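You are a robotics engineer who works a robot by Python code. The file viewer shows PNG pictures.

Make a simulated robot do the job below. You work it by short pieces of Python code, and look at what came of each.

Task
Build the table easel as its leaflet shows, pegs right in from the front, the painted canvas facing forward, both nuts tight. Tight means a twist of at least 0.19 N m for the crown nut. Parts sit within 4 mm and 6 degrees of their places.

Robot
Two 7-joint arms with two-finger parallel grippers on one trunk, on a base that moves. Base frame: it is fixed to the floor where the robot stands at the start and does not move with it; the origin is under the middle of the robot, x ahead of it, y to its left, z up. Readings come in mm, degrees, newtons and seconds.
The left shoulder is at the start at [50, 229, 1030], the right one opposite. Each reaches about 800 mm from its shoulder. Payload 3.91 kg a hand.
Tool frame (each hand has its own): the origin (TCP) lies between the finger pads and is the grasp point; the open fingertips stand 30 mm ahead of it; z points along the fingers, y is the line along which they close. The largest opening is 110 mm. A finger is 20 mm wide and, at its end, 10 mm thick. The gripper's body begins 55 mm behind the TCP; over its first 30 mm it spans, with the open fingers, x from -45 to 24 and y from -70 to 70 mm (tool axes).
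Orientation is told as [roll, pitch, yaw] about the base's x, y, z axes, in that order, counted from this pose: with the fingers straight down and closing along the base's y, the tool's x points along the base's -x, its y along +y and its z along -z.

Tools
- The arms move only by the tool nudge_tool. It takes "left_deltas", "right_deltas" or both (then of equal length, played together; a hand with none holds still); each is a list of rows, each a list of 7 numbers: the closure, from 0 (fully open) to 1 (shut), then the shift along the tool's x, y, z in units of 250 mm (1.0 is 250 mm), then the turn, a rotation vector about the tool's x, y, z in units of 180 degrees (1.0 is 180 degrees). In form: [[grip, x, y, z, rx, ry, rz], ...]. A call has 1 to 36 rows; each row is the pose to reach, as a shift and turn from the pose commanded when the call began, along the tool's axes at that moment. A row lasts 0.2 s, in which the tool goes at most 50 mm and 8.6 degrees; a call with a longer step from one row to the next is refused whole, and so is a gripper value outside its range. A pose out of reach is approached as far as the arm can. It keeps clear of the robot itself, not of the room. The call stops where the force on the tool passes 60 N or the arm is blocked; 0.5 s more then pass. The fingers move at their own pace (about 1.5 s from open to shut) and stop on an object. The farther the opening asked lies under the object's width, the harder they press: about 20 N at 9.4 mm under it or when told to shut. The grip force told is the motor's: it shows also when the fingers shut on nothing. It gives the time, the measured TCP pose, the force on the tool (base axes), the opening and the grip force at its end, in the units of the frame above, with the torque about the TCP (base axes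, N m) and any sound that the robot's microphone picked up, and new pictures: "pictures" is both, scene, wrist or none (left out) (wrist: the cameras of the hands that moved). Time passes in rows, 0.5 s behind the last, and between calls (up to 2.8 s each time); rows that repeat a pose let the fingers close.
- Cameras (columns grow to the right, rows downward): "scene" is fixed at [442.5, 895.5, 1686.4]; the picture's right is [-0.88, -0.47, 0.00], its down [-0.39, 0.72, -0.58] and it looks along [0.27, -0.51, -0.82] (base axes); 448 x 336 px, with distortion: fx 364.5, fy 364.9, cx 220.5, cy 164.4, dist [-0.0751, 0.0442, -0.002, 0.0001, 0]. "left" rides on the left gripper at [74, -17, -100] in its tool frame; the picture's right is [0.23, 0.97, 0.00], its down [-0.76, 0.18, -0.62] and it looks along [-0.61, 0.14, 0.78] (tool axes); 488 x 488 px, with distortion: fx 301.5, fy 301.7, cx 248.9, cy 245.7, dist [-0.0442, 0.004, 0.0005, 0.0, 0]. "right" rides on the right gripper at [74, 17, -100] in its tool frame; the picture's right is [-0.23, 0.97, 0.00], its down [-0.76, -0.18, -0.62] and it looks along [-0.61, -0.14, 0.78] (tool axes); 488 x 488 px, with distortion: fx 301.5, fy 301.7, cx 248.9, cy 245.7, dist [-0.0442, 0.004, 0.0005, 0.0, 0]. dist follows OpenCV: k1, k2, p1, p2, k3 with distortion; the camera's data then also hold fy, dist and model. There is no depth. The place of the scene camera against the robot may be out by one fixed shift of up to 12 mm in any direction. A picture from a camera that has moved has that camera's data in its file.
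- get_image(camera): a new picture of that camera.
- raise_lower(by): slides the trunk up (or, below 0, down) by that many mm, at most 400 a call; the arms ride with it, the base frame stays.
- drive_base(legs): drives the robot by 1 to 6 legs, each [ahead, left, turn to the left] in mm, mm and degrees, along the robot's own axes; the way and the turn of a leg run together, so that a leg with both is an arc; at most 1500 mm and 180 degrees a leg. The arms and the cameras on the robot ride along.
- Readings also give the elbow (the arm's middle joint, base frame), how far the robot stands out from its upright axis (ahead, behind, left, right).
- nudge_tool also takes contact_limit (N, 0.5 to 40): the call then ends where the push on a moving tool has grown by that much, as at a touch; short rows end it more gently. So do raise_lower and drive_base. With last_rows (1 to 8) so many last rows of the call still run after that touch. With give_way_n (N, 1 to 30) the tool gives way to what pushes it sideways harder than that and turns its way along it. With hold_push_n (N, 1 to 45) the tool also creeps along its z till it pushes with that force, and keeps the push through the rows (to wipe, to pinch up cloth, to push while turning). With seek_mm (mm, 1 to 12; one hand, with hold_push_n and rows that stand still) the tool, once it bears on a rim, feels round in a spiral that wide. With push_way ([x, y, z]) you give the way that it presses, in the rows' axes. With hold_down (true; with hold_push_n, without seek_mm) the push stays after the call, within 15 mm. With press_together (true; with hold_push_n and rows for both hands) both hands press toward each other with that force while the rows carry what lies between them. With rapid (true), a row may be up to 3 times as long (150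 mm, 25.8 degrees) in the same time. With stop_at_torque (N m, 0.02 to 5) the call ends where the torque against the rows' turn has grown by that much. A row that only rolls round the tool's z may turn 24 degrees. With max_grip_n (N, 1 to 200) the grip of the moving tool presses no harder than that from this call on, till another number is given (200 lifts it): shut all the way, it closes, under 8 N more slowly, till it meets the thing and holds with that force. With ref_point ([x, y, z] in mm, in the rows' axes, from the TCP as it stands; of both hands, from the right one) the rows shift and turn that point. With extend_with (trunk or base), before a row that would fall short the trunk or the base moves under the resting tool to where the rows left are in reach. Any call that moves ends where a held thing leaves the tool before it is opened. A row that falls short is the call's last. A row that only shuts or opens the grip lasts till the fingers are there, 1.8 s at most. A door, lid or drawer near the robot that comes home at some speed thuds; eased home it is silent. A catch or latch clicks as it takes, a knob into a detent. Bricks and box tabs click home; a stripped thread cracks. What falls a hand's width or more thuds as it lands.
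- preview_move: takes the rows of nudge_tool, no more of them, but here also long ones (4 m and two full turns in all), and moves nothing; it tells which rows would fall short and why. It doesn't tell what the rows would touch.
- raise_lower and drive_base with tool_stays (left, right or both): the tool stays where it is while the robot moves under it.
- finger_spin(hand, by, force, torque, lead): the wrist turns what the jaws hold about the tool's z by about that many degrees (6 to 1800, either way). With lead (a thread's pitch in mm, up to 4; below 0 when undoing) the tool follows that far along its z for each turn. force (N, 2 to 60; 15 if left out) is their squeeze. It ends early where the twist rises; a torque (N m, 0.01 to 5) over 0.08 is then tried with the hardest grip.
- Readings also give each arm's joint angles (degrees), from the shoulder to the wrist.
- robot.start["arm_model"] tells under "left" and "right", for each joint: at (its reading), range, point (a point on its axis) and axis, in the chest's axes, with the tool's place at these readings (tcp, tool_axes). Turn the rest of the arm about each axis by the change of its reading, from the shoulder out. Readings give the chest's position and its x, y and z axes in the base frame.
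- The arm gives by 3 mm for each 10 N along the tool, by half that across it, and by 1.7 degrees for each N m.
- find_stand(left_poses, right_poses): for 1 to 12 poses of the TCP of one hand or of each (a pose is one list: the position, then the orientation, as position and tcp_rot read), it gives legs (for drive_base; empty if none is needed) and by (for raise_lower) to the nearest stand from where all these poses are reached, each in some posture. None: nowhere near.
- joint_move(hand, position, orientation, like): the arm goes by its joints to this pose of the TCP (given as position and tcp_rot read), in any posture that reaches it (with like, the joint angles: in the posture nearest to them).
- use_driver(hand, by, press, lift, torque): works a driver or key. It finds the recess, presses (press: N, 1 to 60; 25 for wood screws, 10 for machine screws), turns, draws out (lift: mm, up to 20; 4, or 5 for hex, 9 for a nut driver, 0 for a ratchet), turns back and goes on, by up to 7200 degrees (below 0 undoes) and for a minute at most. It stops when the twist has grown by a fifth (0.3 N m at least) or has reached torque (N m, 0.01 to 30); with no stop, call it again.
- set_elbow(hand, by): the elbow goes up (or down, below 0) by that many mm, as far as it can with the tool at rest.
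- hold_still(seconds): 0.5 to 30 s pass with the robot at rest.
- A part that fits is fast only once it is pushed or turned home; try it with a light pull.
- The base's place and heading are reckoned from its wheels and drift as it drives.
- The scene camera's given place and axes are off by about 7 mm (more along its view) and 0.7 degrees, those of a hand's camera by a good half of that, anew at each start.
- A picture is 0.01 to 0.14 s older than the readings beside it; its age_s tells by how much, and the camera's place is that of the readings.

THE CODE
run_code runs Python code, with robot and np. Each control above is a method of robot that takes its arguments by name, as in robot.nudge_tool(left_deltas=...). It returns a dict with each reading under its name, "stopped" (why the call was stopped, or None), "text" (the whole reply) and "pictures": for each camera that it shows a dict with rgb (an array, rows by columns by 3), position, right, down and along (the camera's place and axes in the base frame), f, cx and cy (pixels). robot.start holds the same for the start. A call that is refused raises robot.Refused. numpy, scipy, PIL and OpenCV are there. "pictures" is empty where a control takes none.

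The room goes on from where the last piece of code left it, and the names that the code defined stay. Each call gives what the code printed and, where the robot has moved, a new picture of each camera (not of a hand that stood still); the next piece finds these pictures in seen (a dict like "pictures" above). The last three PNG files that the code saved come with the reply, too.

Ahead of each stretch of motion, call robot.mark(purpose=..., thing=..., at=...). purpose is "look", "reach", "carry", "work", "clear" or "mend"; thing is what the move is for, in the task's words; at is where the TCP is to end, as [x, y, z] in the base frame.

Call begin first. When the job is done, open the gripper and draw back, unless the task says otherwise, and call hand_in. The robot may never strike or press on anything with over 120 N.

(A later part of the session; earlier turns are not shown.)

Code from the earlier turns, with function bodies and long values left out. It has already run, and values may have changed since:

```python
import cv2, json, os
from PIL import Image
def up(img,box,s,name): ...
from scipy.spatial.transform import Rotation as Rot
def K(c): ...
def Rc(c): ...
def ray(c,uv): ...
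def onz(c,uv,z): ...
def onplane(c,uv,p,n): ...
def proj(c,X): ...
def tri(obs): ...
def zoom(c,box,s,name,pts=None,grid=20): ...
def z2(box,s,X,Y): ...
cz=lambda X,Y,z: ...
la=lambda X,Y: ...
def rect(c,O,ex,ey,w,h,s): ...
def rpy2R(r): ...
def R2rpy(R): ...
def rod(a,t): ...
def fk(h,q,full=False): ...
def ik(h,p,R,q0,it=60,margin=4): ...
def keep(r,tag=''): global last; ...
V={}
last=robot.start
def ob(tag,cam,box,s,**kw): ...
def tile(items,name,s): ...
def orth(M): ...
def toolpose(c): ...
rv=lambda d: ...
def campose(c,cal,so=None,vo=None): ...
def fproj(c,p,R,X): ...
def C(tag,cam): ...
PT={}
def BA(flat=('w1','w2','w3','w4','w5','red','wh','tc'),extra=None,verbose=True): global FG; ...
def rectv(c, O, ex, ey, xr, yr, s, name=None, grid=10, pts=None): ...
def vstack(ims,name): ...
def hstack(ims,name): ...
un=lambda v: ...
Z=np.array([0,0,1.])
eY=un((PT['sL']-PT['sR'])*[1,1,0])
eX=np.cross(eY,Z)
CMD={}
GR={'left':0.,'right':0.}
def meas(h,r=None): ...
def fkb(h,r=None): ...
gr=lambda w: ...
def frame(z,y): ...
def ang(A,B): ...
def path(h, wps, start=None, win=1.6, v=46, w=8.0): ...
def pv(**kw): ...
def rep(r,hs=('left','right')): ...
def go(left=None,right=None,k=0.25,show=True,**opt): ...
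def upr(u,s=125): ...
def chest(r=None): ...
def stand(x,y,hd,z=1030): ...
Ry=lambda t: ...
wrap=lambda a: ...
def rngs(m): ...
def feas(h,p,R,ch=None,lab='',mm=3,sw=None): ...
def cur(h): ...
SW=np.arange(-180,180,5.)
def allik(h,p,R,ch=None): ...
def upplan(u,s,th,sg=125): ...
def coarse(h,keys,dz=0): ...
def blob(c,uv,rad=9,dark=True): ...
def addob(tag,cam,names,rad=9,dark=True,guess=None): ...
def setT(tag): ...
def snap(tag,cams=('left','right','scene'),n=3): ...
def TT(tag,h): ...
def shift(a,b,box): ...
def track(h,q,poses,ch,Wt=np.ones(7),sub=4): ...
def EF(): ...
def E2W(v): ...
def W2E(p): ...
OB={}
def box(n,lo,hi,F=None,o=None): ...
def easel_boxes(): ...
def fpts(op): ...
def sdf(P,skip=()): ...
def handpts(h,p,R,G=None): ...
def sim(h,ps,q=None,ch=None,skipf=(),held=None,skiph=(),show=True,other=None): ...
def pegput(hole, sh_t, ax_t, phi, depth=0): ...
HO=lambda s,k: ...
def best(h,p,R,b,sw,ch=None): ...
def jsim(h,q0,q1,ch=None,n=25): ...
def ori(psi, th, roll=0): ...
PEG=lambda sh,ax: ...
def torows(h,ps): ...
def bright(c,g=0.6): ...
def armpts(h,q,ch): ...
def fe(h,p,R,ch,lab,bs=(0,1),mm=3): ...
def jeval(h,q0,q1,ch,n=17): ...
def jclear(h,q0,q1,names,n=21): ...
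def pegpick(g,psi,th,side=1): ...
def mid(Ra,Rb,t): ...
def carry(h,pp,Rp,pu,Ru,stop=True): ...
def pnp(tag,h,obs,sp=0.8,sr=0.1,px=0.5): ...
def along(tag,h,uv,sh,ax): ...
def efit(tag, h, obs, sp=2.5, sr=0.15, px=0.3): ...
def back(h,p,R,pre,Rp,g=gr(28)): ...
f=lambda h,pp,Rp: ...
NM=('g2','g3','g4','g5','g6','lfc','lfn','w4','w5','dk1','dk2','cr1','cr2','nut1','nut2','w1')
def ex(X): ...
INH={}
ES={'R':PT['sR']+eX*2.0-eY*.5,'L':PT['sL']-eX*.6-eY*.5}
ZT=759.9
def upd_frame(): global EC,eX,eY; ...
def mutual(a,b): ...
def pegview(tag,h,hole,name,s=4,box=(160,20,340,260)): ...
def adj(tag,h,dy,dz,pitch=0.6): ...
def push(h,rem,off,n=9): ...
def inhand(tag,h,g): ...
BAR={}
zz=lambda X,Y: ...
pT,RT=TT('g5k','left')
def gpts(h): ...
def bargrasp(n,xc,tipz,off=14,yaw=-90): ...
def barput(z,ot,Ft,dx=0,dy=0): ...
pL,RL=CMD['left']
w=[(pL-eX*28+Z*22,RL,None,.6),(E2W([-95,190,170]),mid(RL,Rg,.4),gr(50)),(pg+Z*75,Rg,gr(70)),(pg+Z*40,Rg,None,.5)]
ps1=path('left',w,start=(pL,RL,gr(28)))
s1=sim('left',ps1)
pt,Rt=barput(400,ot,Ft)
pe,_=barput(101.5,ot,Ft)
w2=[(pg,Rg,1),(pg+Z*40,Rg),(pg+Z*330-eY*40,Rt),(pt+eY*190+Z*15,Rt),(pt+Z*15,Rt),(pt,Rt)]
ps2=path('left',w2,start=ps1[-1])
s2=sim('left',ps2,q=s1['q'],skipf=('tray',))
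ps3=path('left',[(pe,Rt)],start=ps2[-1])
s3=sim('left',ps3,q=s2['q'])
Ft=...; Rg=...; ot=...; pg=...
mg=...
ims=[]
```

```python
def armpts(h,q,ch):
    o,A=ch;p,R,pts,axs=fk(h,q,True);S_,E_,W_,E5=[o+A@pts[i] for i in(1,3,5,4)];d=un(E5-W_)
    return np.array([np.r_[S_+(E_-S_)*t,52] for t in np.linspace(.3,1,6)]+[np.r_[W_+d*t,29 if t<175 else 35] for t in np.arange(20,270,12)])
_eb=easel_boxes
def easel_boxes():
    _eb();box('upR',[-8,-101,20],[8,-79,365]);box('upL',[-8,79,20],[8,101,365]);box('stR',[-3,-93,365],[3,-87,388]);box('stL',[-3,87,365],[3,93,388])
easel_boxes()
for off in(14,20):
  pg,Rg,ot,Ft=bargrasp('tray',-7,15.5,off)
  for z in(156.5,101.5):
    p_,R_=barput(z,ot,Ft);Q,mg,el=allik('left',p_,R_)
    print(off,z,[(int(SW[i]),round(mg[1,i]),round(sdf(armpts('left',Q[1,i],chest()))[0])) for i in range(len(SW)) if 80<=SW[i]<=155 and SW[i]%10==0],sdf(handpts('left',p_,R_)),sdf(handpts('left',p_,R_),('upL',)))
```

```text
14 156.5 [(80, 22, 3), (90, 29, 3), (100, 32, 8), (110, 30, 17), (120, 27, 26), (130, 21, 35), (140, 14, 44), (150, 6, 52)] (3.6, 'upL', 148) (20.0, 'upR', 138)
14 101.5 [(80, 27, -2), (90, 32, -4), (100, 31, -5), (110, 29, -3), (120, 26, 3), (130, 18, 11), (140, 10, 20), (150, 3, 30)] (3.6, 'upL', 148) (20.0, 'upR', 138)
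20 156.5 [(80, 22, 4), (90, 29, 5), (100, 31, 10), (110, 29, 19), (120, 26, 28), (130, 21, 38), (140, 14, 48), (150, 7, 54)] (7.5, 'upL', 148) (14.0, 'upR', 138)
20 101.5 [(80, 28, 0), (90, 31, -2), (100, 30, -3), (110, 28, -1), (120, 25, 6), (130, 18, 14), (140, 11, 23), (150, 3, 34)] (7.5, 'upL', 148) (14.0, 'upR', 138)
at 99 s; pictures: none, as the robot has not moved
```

```python
pg,Rg,ot,Ft=bargrasp('tray',-7,15.5,19)
pL,RL=CMD['left']
robot.mark(purpose='clear',thing='fourth peg',at=pL.tolist())
go(left=[(pL-eX*.3,RL,gr(28))],show=False)
w=[(pL-eX*30+Z*24,RL,None,.6),(E2W([-95,190,170]),mid(RL,Rg,.4),gr(55)),(pg+Z*70,Rg,gr(68)),(pg+Z*35,Rg,None,.4)]
ps1=path('left',w);s1=sim('left',ps1)
robot.mark(purpose='reach',thing='tray',at=pg.tolist())
r=go(left=ps1);v=snap('trh')
c=C('trh','left');o_,F=BAR['tray']
rectv(c,o_,-F[:,1],F[:,0],(-70,150),(-100,90),5,'a.png')
c=C('trh','right');rectv(c,E2W([0,-90,0]),eX,Z,(-70,70),(10,130),6,'b.png')
```

```text
left 17 rows err 0.0 margin 9 (j4 row 6) arm (138.3, 'upL', 6, 0) hand (36.7, 'upL', 148, 0) fing (6.5, 'pegL', 2, 0) held None qend [47, 58, -68, 105, 66, -81, -46]
t 103.1 stopped: None
left p [643.2 515.4 838.9] rpy [  0.2   0.  -86.1] | -cmd [ 1.   1.5 -1.5] [0.01, -0.2, -0.16] fk-cmd [ 1.1  0.8 -2.1] 
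   F [0.5, 1.7, 0.0] T [0.0, -0.01, -0.03] open 67.8 gf 0.1 q [47.3, 58.3, -67.7, 105.1, 65.4, -81.0, -46.3] elb [406.6, 690.4, 1083.3]
   left joints allow a turn about the tool's z of: [130.0, -250.0]
   chest position: [257.1, 193.4, 1198.1]
at 103 s; pictures: scene, left, a.png, b.png
```

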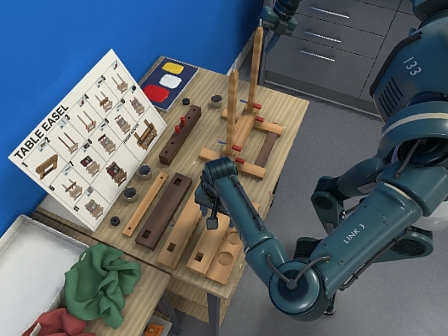

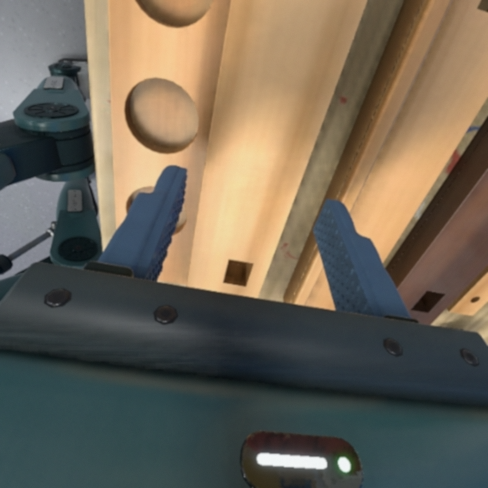

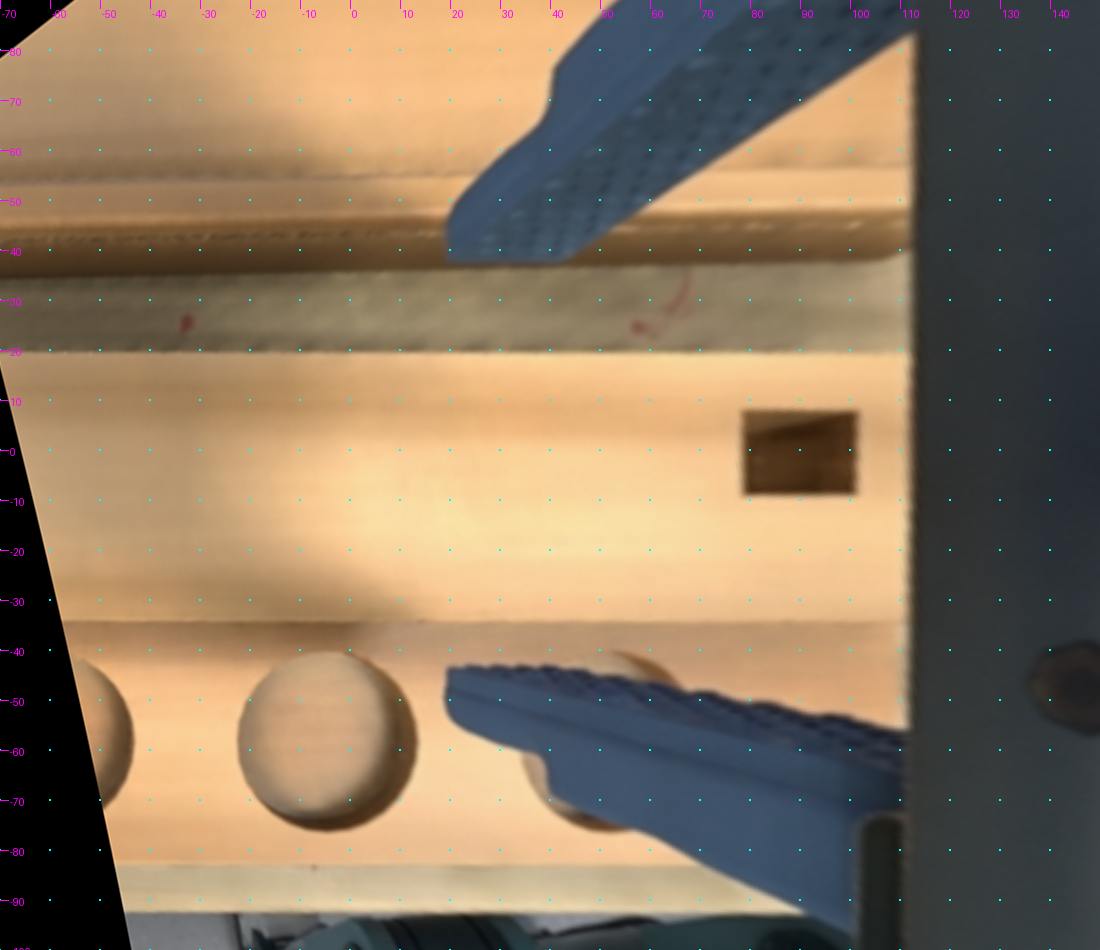

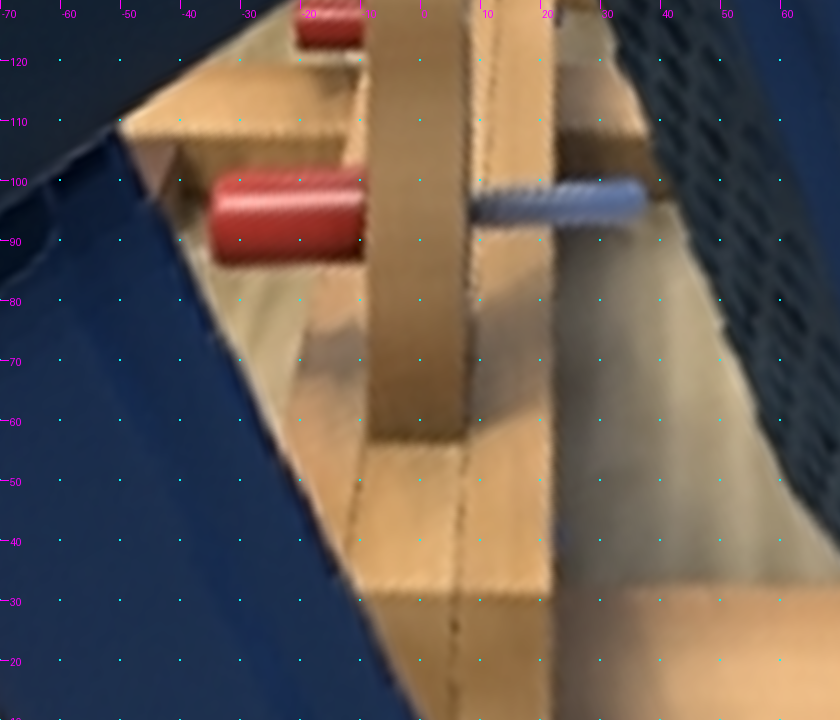

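```python
pT,RT=TT('trh','left');CMD['left']=((pT+CMD['left'][0])/2,orth(RT+CMD['left'][1]))
pg=pg+Z*.5
r=go(left=path('left',[(pg+Z*15,Rg,gr(66),.5),(pg,Rg,None,.25)])+[(pg,Rg,1.)]);v=snap('trg',n=6)
c=C('trg','left');o_,F=BAR['tray']
rectv(c,o_,-F[:,1],F[:,0],(-60,110),(-90,50),5,'a.png')
c=C('trg','scene');ims=[]
for s in(-1,1):
    P_=[E2W([0,90*s,z]) for z in(387,365,355,250,150)]+[E2W([a,90*s+b,355]) for a in(-8,8) for b in(-11,11)];u=proj(c,P_);x,y=u[0].astype(int)
    zoom(c,(x-20,y-8,x+20,y+52),14,'_t.png',pts=u,grid=10);ims.append(Image.open('_t.png').copy())
hstack(ims,'b.png');os.remove('_t.png')
```

```text
t 105.2 stopped: None
left p [641.2 513.3 805.1] rpy [  0.2  -0.1 -86.2] | -cmd [-1.  -0.6 -0.8] [-0.09, -0.21, -0.26] fk-cmd [ 0.6  0.4 -0. ] 
   F [0.4, -0.2, 0.3] T [-0.02, 0.0, 0.0] open 53.6 gf 19.8 q [44.6, 56.4, -69.0, 101.6, 62.6, -77.3, -47.0] elb [404.0, 681.3, 1067.4]
   left joints allow a turn about the tool's z of: [130.0, -270.0]
   chest position: [257.1, 193.3, 1198.0]
at 105 s; pictures: scene, left, a.png, b.png
```

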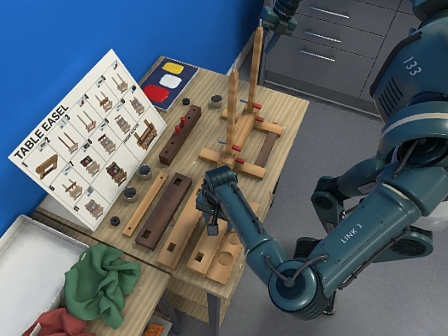

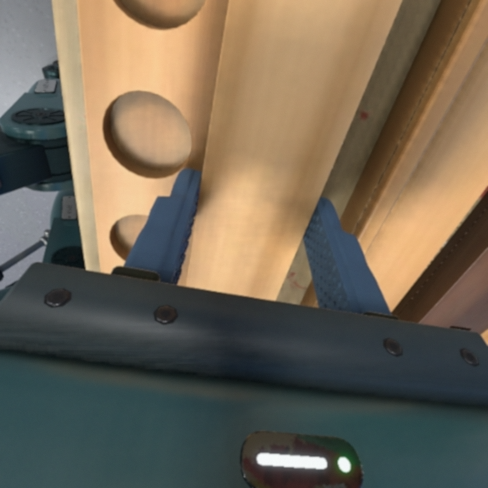

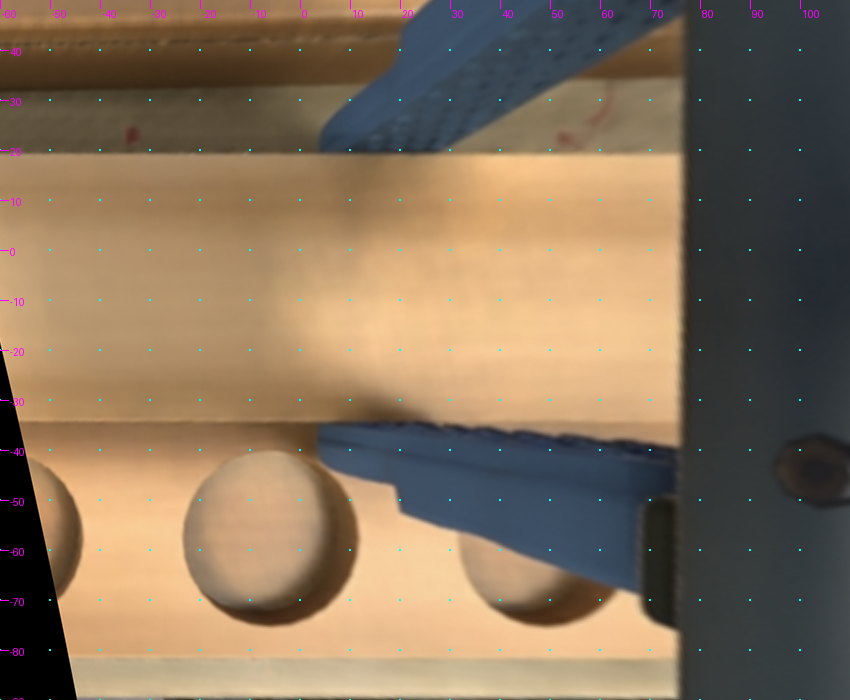

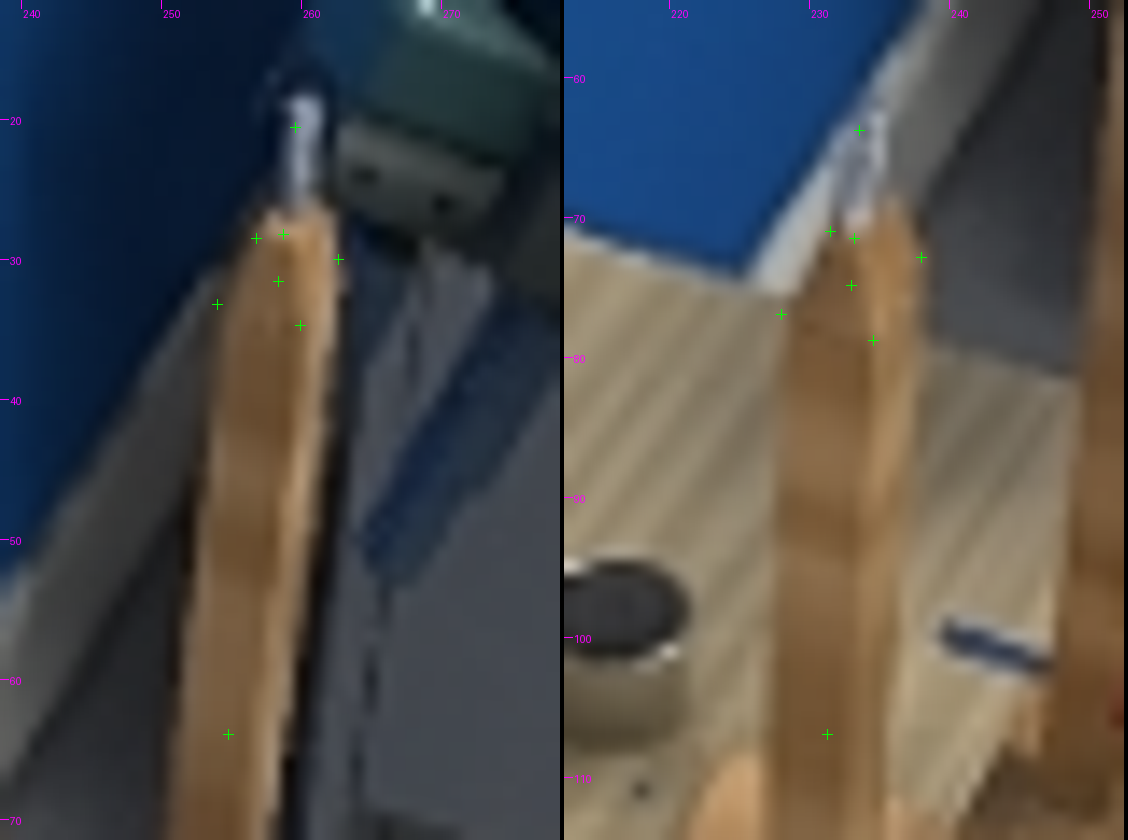

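```python
def easel_boxes():
    _eb();box('upR',[-8,-101,20],[8,-79,370]);box('upL',[-8,79,20],[8,101,370]);box('stR',[-3,-93,365],[3,-87,395]);box('stL',[-3,87,365],[3,93,395])
easel_boxes()
pT,RT=TT('trg','left');CMD['left']=((pT+CMD['left'][0])/2,orth(RT+CMD['left'][1]));pT,RT=CMD['left']
o_,F=BAR['tray'];ot=RT.T@(np.r_[o_[:2],ZT]-pT);Ft=RT.T@F;print(ot);ot[1]=7.0
def barpts(ot,Ft,x0,x1,L,H): return np.array([np.r_[ot+Ft@[x,y,z],0] for x in np.linspace(x0,x1,int((x1-x0)/6)+2) for y in np.linspace(-L,L,26) for z in(0,H)])
pt,Rt=barput(402,ot,Ft)
w2=[(pT+Z*35,RT,1,.6),(E2W([-15,250,300]),Rt),(pt+eY*240+Z*2,Rt),(pt+eY*205+Z*14,Rt),(pt+Z*14+eY*15,Rt),(pt+Z*12,Rt,1,.4),(pt,Rt,1,.25)]
ps2=path('left',w2,v=40);s2=sim('left',ps2,skipf=('tray',),held=barpts(ot,Ft,-88,20,125,28),skiph=('tray','table'))
for x,e in s2['tr'][::2]: print(x.round(),end='')
q=pv(left=ps2)
if 'every row' in q['text'] and s2['held'][0]>5:
    robot.mark(purpose='carry',thing='tray',at=barput(101.5,ot,Ft)[0].tolist())
    r=go(left=ps2);v=snap('tro',n=4);cur('left')
    tile([(V['trg']['left'],(60,0,420,300)),(V['tro']['left'],(60,0,420,300))],'a.png',2)
```

```text
[19.2  7.1 45.8]
left 21 rows err 0.0 margin 2 (j6 row 11) arm (158.8, 'upL', 6, 5) hand (80.0, 'tray', 90, 0) fing (23.8, 'table', 19, 0) held (7.3, 'stL', 824, 20) qend [110, 5, -80, 71, 106, -107, -20]
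[ 45.  57. -69. 103.  63. -78. -47.][ 50.  58. -66. 107.  67. -85. -45.][ 58.  56. -62. 110.  74. -96. -42.][  67.   52.  -59.  108.   80. -106.  -39.][  80.   48.  -61.  104.   88. -112.  -36.][  99.   45.  -74.   97.  100. -112.  -35.][ 109.   37.  -78.   90.  106. -113.  -32.][ 110.   26.  -78.   85.  107. -111.  -25.][ 111.   13.  -79.   77.  107. -109.  -21.][ 111.    5.  -80.   70.  106. -108.  -20.][ 110.    5.  -80.   71.  106. -107.  -20.]21 rows: every row is in reach
t 109.7 stopped: None
left p [ 717.   205.5 1208.8] rpy [  0.4   0.1 -85. ] | -cmd [0.5 1.6 1.1] [0.16, -0.27, -0.16] fk-cmd [1.3 1.  0.3] 
   F [-1.0, 0.5, -2.7] T [-0.08, -0.08, 0.01] open 53.6 gf 20.4 q [116.4, 5.3, -90.5, 70.3, 114.1, -100.4, -22.5] elb [564.7, 456.4, 1335.5]
   left joints allow a turn about the tool's z of: [150.0, -220.0]
   chest position: [257.3, 193.4, 1197.9]
left branch 1 swivel 105.0 err 0.9
at 110 s; pictures: scene, left, a.png
```

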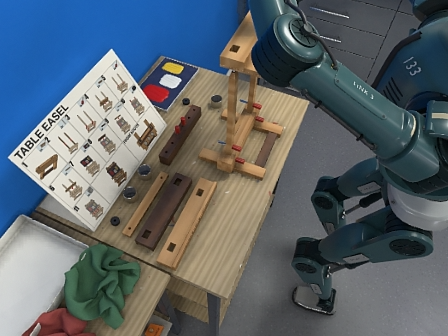

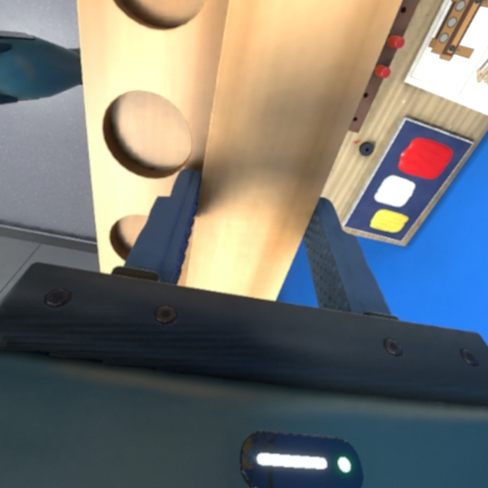

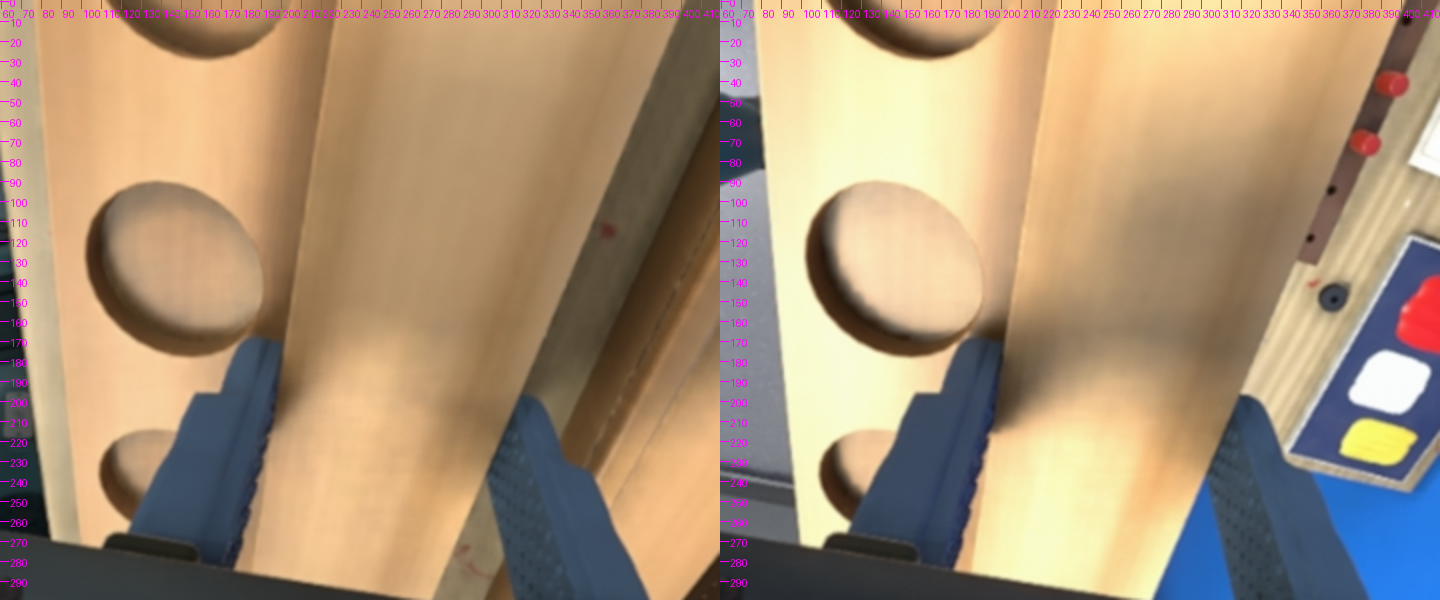

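```python
Q,mg,el=allik('left',*fkb('left'));print([(int(SW[i]),round(el[i,2]),round(mg[1,i])) for i in range(len(SW)) if 100<=SW[i]<=150])
pe,_=barput(99,ot,Ft)
ps3=path('left',[(pe,Rt)])
for sw in(130,135,140,145):
    s3=sim('left',ps3,q=Q[1,int(np.argmin(abs(SW-sw)))])
c=C('tro','scene');P_=[E2W([0,90,z]) for z in(394,370)]+[E2W([a,90+b,430]) for a in(-8.3,8.3) for b in(-11.3,11.3)]
zoom(c,(205,15,275,100),10,'a.png',pts=proj(c,P_),grid=10)
```

```text
[(100, 1326, 12), (105, 1338, 15), (110, 1350, 18), (115, 1362, 20), (120, 1374, 23), (125, 1384, 25), (130, 1395, 25), (135, 1404, 24), (140, 1413, 21), (145, 1421, 17), (150, 1427, 12)]
left 9 rows err 0.0 margin 16 (j3 row 8) arm (13.8, 'stL', 14, 8) hand (6.9, 'upL', 148, 5) fing (49.8, 'upR', 10, 6) held None qend [105, -3, -131, 80, 117, -54, -21]
left 9 rows err 0.0 margin 12 (j3 row 8) arm (18.8, 'stL', 14, 8) hand (6.9, 'upL', 148, 5) fing (49.8, 'upR', 10, 6) held None qend [108, -5, -135, 80, 122, -50, -23]
left 9 rows err 0.0 margin 8 (j3 row 8) arm (24.4, 'stL', 13, 8) hand (6.9, 'upL', 148, 5) fing (49.8, 'upR', 10, 6) held None qend [110, -8, -139, 80, 128, -48, -26]
left 9 rows err 0.0 margin 4 (j3 row 8) arm (29.7, 'stL', 13, 8) hand (6.9, 'upL', 148, 5) fing (49.8, 'upR', 10, 6) held None qend [112, -10, -143, 80, 134, -45, -29]
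at 110 s; pictures: a.png
```

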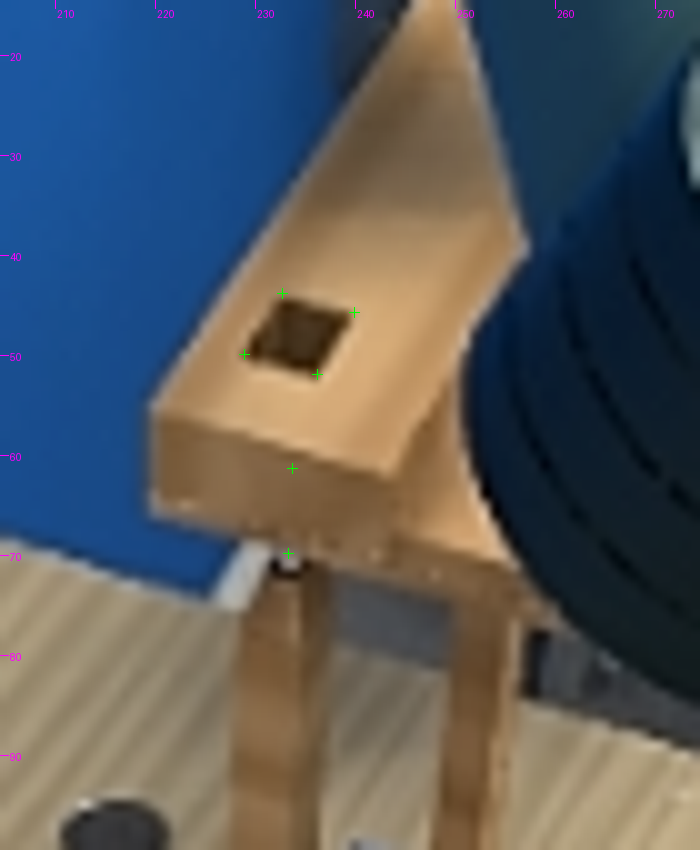

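```python
r=keep(robot.set_elbow(hand='left',by=72));rep(r,('left',));cur('left')
v=snap('tre',('left',));pT,RT=TT('tre','left');print('tray at',W2E(pT+RT@ot),np.degrees(Rot.from_matrix(EF().T@RT@Ft).as_rotvec()).round(2).tolist())
CMD['left']=((pT+CMD['left'][0])/2,orth(RT+CMD['left'][1]))
ps=[barput(z,ot,Ft)+(1,) for z in(398,392,385,378,371,364,357,350,340,330,320,320,320,320)]
r=go(left=ps,contact_limit=6,k=0);print(r.get('left_mean force'))
v=snap('tr1');pT,RT=TT('tr1','left');print('tray at',W2E(pT+RT@ot))
```

```text
t 110.9 stopped: None
left p [ 716.8  204.6 1209.4] rpy [  0.4   0.  -85. ] | -cmd [0.1 0.3 1.5] [0.02, -0.23, -0.12] fk-cmd [0.8 0.2 0.3] 
   F [0.2, 0.1, -3.4] T [-0.07, -0.07, -0.01] open 53.6 gf 19.9 q [134.0, 0.8, -118.2, 70.4, 139.9, -85.3, -33.6] elb [517.3, 432.5, 1404.7]
   chest position: [257.1, 193.2, 1197.9]
left branch 1 swivel 135.0 err 1.1
tray at [  0.6   0.5 402.9] [0.04, -0.18, -0.09]
t 115.0 stopped: None
left p [ 716.9  202.6 1124.8] rpy [  0.4   0.1 -85. ] | -cmd [ 0.4 -1.3 -0.9] [0.16, -0.27, -0.16] fk-cmd [ 0.7 -1.2 -1.7] 
   F [-1.5, -0.2, -3.9] T [-0.07, -0.06, -0.02] open 53.6 gf 19.7 q [126.5, 2.3, -118.7, 79.0, 132.1, -75.8, -27.9] elb [541.1, 441.0, 1373.4]
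   left joints allow a turn about the tool's z of: [150.0, -210.0]
   chest position: [257.3, 193.3, 1197.6]
[0.29, 0.14, -3.68]
tray at [  0.5  -1.  318.9]
at 115 s; pictures: scene, left
```

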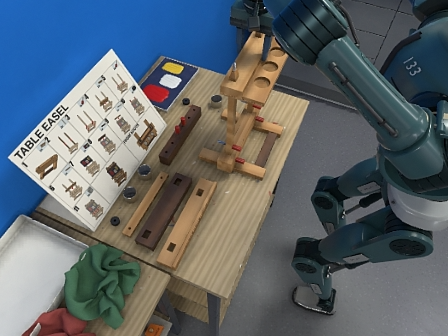

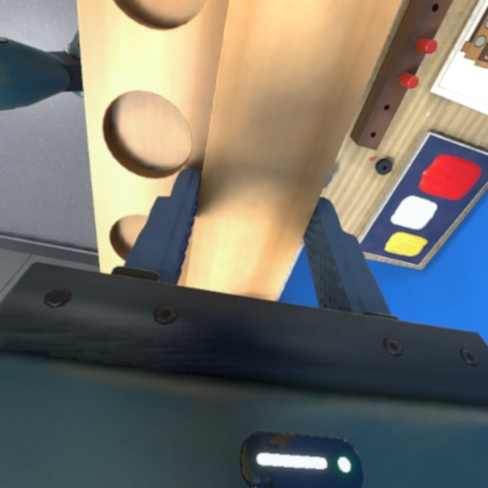

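```python
ps=[barput(z,ot,Ft,0,.3)+(1,) for z in list(np.arange(310,119,-10))+[115,110,106,103,100,98]]
s3=sim('left',ps);pv(left=ps)
r=go(left=ps,contact_limit=6,k=0);print(r.get('left_mean force'))
v=snap('tr2');pT,RT=TT('tr2','left');print('tray at',W2E(pT+RT@ot),sdf(armpts('left',last['left_joint angles'],chest())))
c=C('tr2','right');rectv(c,E2W([0,-125,0]),eX,Z,(-100,70),(50,170),6,'b.png')
```

```text
left 26 rows err 0.0 margin 14 (j3 row 25) arm (15.3, 'stL', 14, 25) hand (6.7, 'upL', 148, 10) fing (48.8, 'beam', 19, 25) held None qend [106, -4, -133, 80, 119, -52, -22]
26 rows: every row is in reach
t 124.9 stopped: stopped in row 26 (left hand): the force on the tool changed by as much as was asked; the commanded pose now lies on the row's line, as far along as the tool got
left p [717.1 203.5 907.3] rpy [ -0.2  -0.1 -85.1] | -cmd [ 0.7 -0.7  3.6] [-0.09, 0.31, -0.26] fk-cmd [ 1.4 -0.4  2.3] 
   F [-0.8, 0.5, -1.7] T [0.01, -0.05, 0.02] open 53.6 gf 19.7 q [102.7, -0.9, -126.9, 80.1, 112.3, -57.2, -19.5] elb [593.7, 429.8, 1254.0]
   left joints allow a turn about the tool's z of: [150.0, -200.0]
   chest position: [258.1, 193.5, 1195.9]
   stopped in row 26 (left hand): the force on the tool changed by as much as was asked; the commanded pose now lies on the row's line, as far along as the tool got
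None
tray at [  0.4  -0.5 100.8] (8.6, 'stL', 14)
at 125 s; pictures: scene, left, b.png
```

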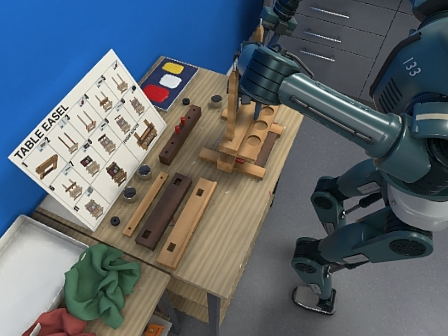

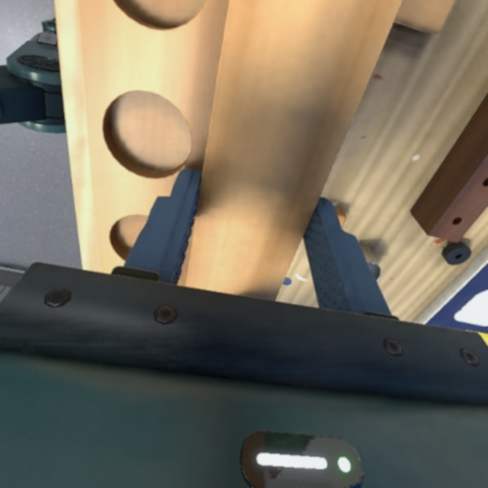

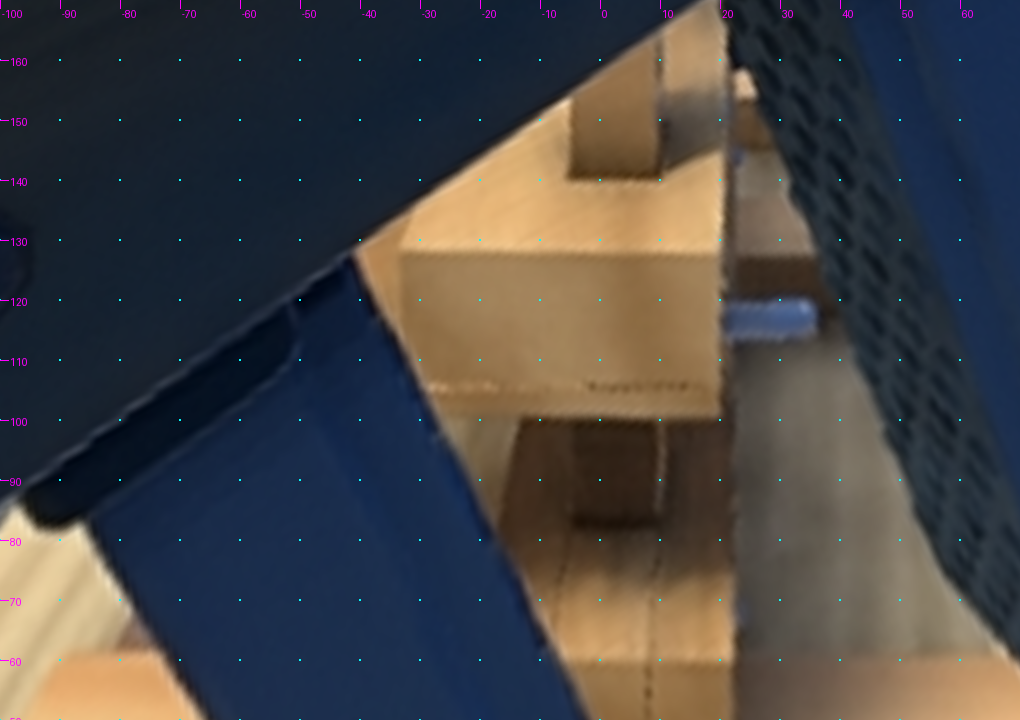

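```python
OB.pop('tray');box('trayBar',[-34,-125,101],[20,125,129]);box('trayShelf',[-88,-125,101],[-34,125,115])
pT,RT=TT('tr2','left');CMD['left']=(pT,RT)
pp4,Rp4,_,_=pegpick('g4',-64,46);pre4=pp4+Z*28-Rp4[:,2]*12
pp3,Rp3,_,_=pegpick('g3',76,46);pre3=pp3+Z*28-Rp3[:,2]*12
w=[(pT+Z*32,RT,None,.6),(pT+Z*50-eX*95,RT),(E2W([-115,110,205]),RT,gr(45)),(E2W([-70,215,200]),mid(RT,Rp4,.3)),(E2W([50,240,180]),mid(RT,Rp4,.7),gr(28)),(pre4+Z*25-Rp4[:,2]*25,Rp4),(pre4,Rp4,None,.4)]
psl=path('left',w,start=(pT,RT,gr(72)));sl=sim('left',psl)
print([sdf(armpts('left',x,chest()))[0] for x,e in sl['tr']])
pR,RR=CMD['right']
psr=path('right',[(E2W([135,-160,175]),mid(RR,Rp3,.7),None,.5),(pre3+Z*15-Rp3[:,2]*15,Rp3,None,.5),(pre3,Rp3,None,.3)]);psr=[(pR,RR,GR['right'])]*(max(0,len(psl)-len(psr)))+psr
sr=sim('right',psr);print(mutual(psl+[(pp4,Rp4,1)],psr+[(pp3,Rp3,1)]))
sim('right',[(pp3,Rp3,1),(pp3+Z*56,Rp3,1)],q=sr['q']);sim('left',[(pp4,Rp4,1),(pp4+Z*56,Rp4,1)],q=sl['q'])
q=pv(left=psl+[(pp4,Rp4,1)],right=psr+[(pp3,Rp3,1)])
```

```text
left 20 rows err 0.0 margin 5 (j3 row 9) arm (10.7, 'stL', 14, 0) hand (6.3, 'upL', 148, 0) fing (8.6, 'trayBar', 18, 0) held None qend [78, 23, -108, 52, 144, -38, -71]
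[10.7, 21.0, 45.5, 72.9, 81.2, 78.7, 83.4, 97.9, 130.0, 161.4, 181.2, 201.8, 204.7, 185.7, 166.4, 151.2, 142.8, 137.9, 133.8, 132.2]
right 22 rows err 0.0 margin 33 (j2 row 21) arm (46.9, 'upR', 12, 21) hand (56.1, 'upR', 44, 14) fing (12.9, 'pegs', 18, 21) held None qend [67, 10, -79, 43, 109, -46, -58]
2.0
right 2 rows err 0.0 margin 26 (j2 row 0) arm (31.9, 'upR', 13, 0) hand (45.6, 'cupA', 148, 0) fing (-4.7, 'pegs', 9, 0) held None qend [69, 10, -80, 44, 108, -47, -56]
left 2 rows err 0.0 margin 19 (j5 row 0) arm (123.8, 'upL', 9, 0) hand (53.2, 'pegL', 90, 0) fing (-6.1, 'pegs', 0, 0) held None qend [81, 23, -109, 53, 144, -38, -69]
23 rows: every row is in reach
at 125 s; pictures: scene
```

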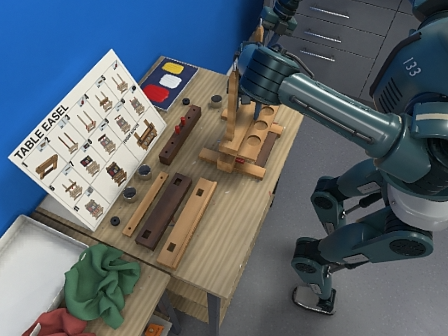

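```python
def carry2(h,pp,Rp,pu,Ru):
    s=-1 if h=='right' else 1
    return [(pp+Z*20,Rp,1,.5),(pp+Z*56,Rp,1,.6),(E2W([160,s*(130 if s<0 else 195),185]),mid(Rp,Ru,.1)),(E2W([40,s*225,205]),mid(Rp,Ru,.45)),(E2W([-75,s*175,205]),mid(Rp,Ru,.8)),(pu+Z*18-eX*10,Ru),(pu-eX*9,Ru,1,.45),(pu,Ru,1,.25)]
for h,pp,Rp,s,q0 in(('left',pp4,Rp4,1,sl['q']),('right',pp3,Rp3,-1,sr['q'])):
    pu,Ru=pegput(HO(s,2),*INH[h],0,-57)
    ps=path(h,carry2(h,pp,Rp,pu,Ru)+[(pu+eX*57,)],start=(pp,Rp,1));s_=sim(h,ps,q=q0,skipf=('pegs','upR','upL'),held=PEG(*INH[h]),skiph=('pegs','rack','table','upL','upR'))
    for x,e in s_['tr'][::3]: print(x.round(),end='')
    print()
```

```text
left 25 rows err 0.0 margin 4 (j4 row 18) arm (119.1, 'upL', 12, 24) hand (30.1, 'upL', 148, 24) fing (6.1, 'trayBar', 0, 24) held (14.5, 'trayBar', 3, 24) qend [108, 12, -138, 125, 35, -70, -44]
[  74.   19. -106.   44.  145.  -39.  -76.][  84.   28. -110.   58.  142.  -40.  -71.][  94.   41. -115.   72.  132.  -44.  -77.][ 107.   47. -127.   94.  111.  -39.  -74.][ 118.   49. -137.  113.   84.  -38.  -62.][ 120.   45. -139.  130.   55.  -49.  -48.][ 115.   29. -137.  140.   39.  -68.  -39.][ 106.    9. -136.  136.   35.  -81.  -37.][ 108.   12. -138.  125.   35.  -70.  -44.]
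right 25 rows err 0.0 margin 3 (j4 row 19) arm (34.0, 'upR', 13, 0) hand (29.3, 'upR', 148, 24) fing (7.5, 'trayBar', 0, 24) held (14.5, 'trayBar', 3, 24) qend [79, 35, -108, 127, 24, -84, -76]
[ 65.   5. -77.  33. 110. -46. -66.][ 70.  17. -80.  51. 107. -49. -57.][ 74.  35. -80.  66. 106. -57. -66.][ 78.  49. -85.  88.  94. -59. -71.][ 81.  60. -89. 109.  78. -61. -75.][ 82.  61. -94. 128.  57. -68. -72.][  80.   52. -101.  140.   35.  -82.  -70.][  77.   33. -110.  138.   20.  -95.  -70.][  79.   35. -108.  127.   24.  -84.  -76.]
at 125 s; pictures: none, as the robot has not moved
```

```python
robot.mark(purpose='clear',thing='tray',at=(pT+Z*32).tolist())
go(left=[(pT,RT,gr(72))],show=False,k=0)
wait4=pre4+Z*45-Rp4[:,2]*70
w=[(pT+Z*32,RT,None,.6),(pT+Z*50-eX*95,RT),(E2W([-115,110,205]),RT,gr(45)),(E2W([-70,215,200]),mid(RT,Rp4,.3)),(E2W([50,235,190]),mid(RT,Rp4,.7),gr(28)),(wait4,Rp4,None,.7)]
psl=path('left',w);sl=sim('left',psl)
psr=path('right',[(E2W([135,-160,175]),mid(RR,Rp3,.7),None,.6),(pre3+Z*15-Rp3[:,2]*15,Rp3,None,.5),(pre3,Rp3,None,.3)]);psr=[(pR,RR,GR['right'])]*(max(0,len(psl)-len(psr)))+psr
sim('right',psr);print(mutual(psl,psr+[(pp3,Rp3,1),(pp3+Z*56,Rp3,1)]))
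robot.mark(purpose='reach',thing='last two pegs',at=pp3.tolist())
r=go(left=psl,right=psr);v=snap('g3h')
c=C('g3h','right');zoom(c,(130,40,420,260),4,'a.png',pts=proj(c,[PT[n] for n in NM]))
```

```text
left 18 rows err 0.0 margin 5 (j3 row 9) arm (10.7, 'stL', 14, 0) hand (6.3, 'upL', 148, 0) fing (8.6, 'trayBar', 18, 0) held None qend [92, 35, -112, 69, 142, -40, -63]
right 20 rows err 0.0 margin 33 (j2 row 19) arm (46.8, 'upR', 12, 19) hand (56.1, 'upR', 44, 12) fing (12.9, 'pegs', 18, 19) held None qend [67, 10, -79, 43, 109, -46, -58]
87.0
t 130.0 stopped: None
left p [860.6 376.  972.1] rpy [  0.1 -46.2 -63.8] | -cmd [-0.9 -1.5  1.7] [-0.15, -0.15, 0.27] fk-cmd [-0.3 -2.6  0.2] 
   F [0.1, -0.5, -0.7] T [0.0, 0.01, -0.03] open 28.2 gf 0.1 q [86.5, 36.6, -102.8, 68.8, 132.1, -42.3, -58.1] elb [535.2, 612.0, 1179.1]
right p [889.4 251.7 877.9] rpy [  0.2 -46.   76.2] | -cmd [-1.2  0.6  1.1] [0.03, 0.13, 0.34] fk-cmd [-0.2  0.1 -0.2] 
   F [-0.5, 0.5, -0.8] T [-0.01, -0.03, 0.0] open 27.8 gf 0.1 q [66.1, 9.2, -76.9, 41.2, 107.0, -47.0, -59.4] elb [612.4, -41.2, 1078.0]
   left joints allow a turn about the tool's z of: [120.0, -240.0]
   right joints allow a turn about the tool's z of: [240.0, -110.0]
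   chest position: [257.4, 192.4, 1198.8]
at 130 s; pictures: scene, right, left, a.png
```

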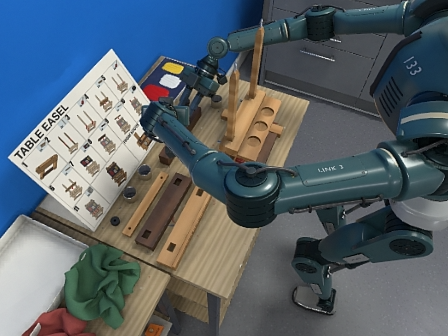

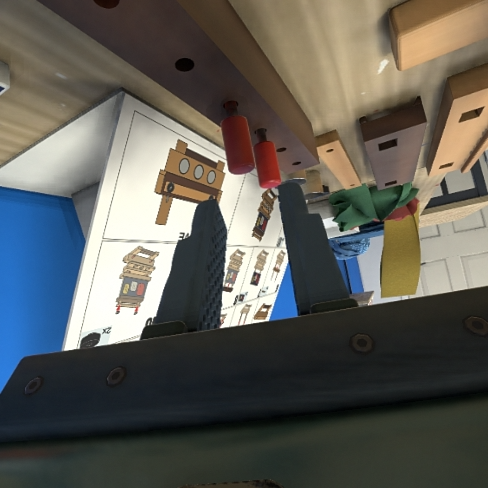

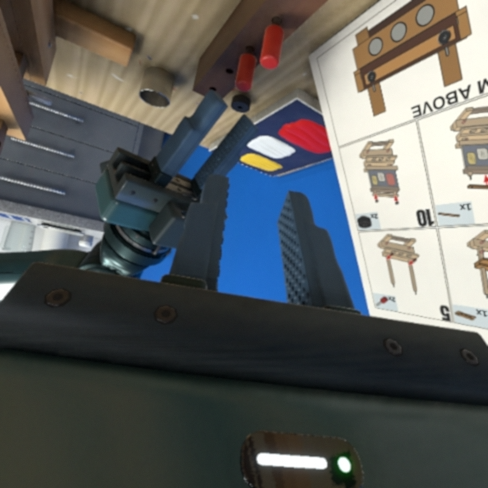

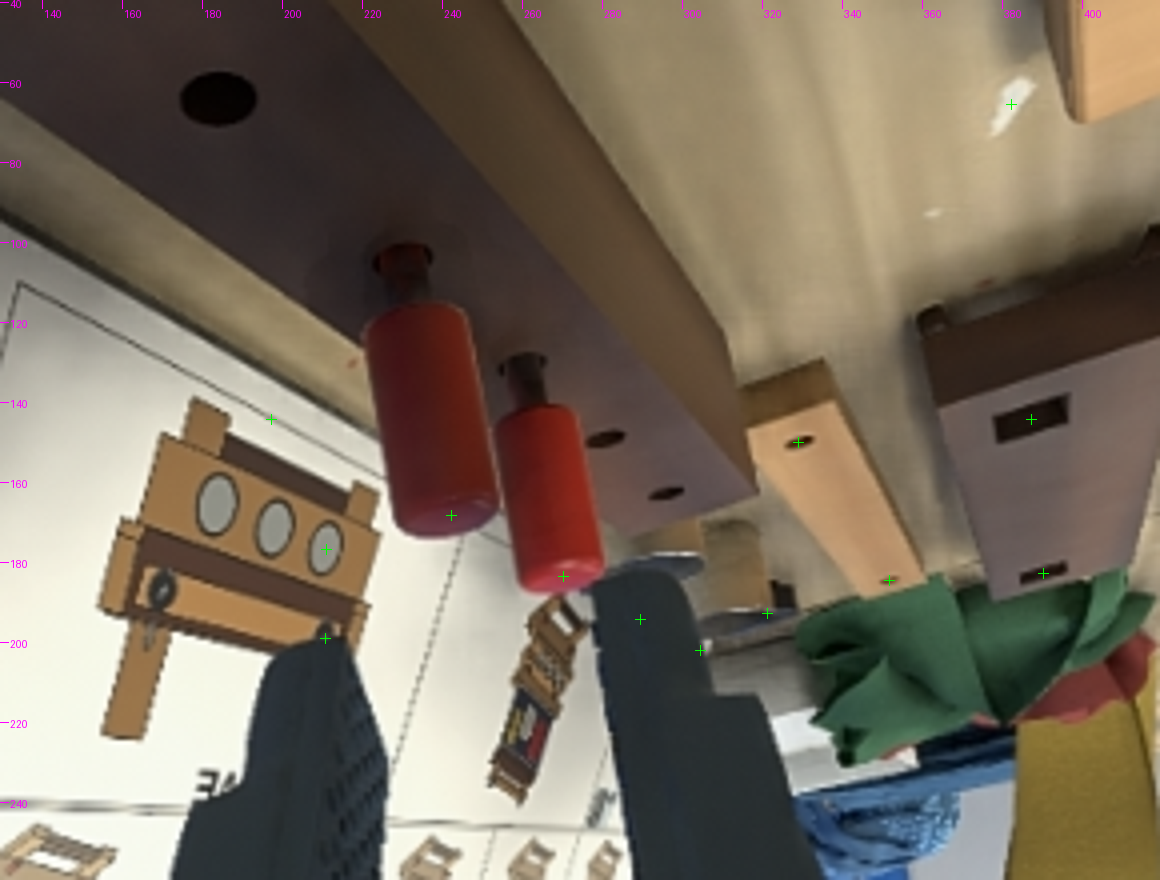

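```python
for h in CMD:
    pT,RT=TT('g3h',h);CMD[h]=((pT+CMD[h][0])/2,orth(RT+CMD[h][1]))
r=go(right=f('right',pp3,Rp3)+[(pp3,Rp3,1.)]);v=snap('g3g',('right','left'))
c=C('g3g','right');zoom(c,(130,80,440,260),4,'a.png',pts=proj(c,[PT[n] for n in NM]+[PT[g]-Z*35 for g in('g2','g5','g6')]))
c=C('g3g','left');zoom(c,(130,0,310,140),6,'b.png',pts=proj(c,[PT['g3']-Z*z for z in(0,25,35)]+[PT['g4']]))
```

```text
t 131.9 stopped: None
right p [891.8 260.2 839.2] rpy [  0.1 -46.   76.2] | -cmd [-0.9  0.7 -1.2] [0.02, 0.07, 0.27] fk-cmd [ 0.7 -0.2 -0.7] 
   F [0.1, 0.1, 0.1] T [0.0, -0.03, 0.02] open 12.5 gf 20.2 q [63.5, 1.7, -73.1, 27.0, 108.7, -47.6, -70.0] elb [605.1, 0.4, 1068.1]
   right joints allow a turn about the tool's z of: [250.0, -100.0]
   chest position: [257.4, 192.3, 1198.8]
at 132 s; pictures: scene, right, a.png, b.png
```

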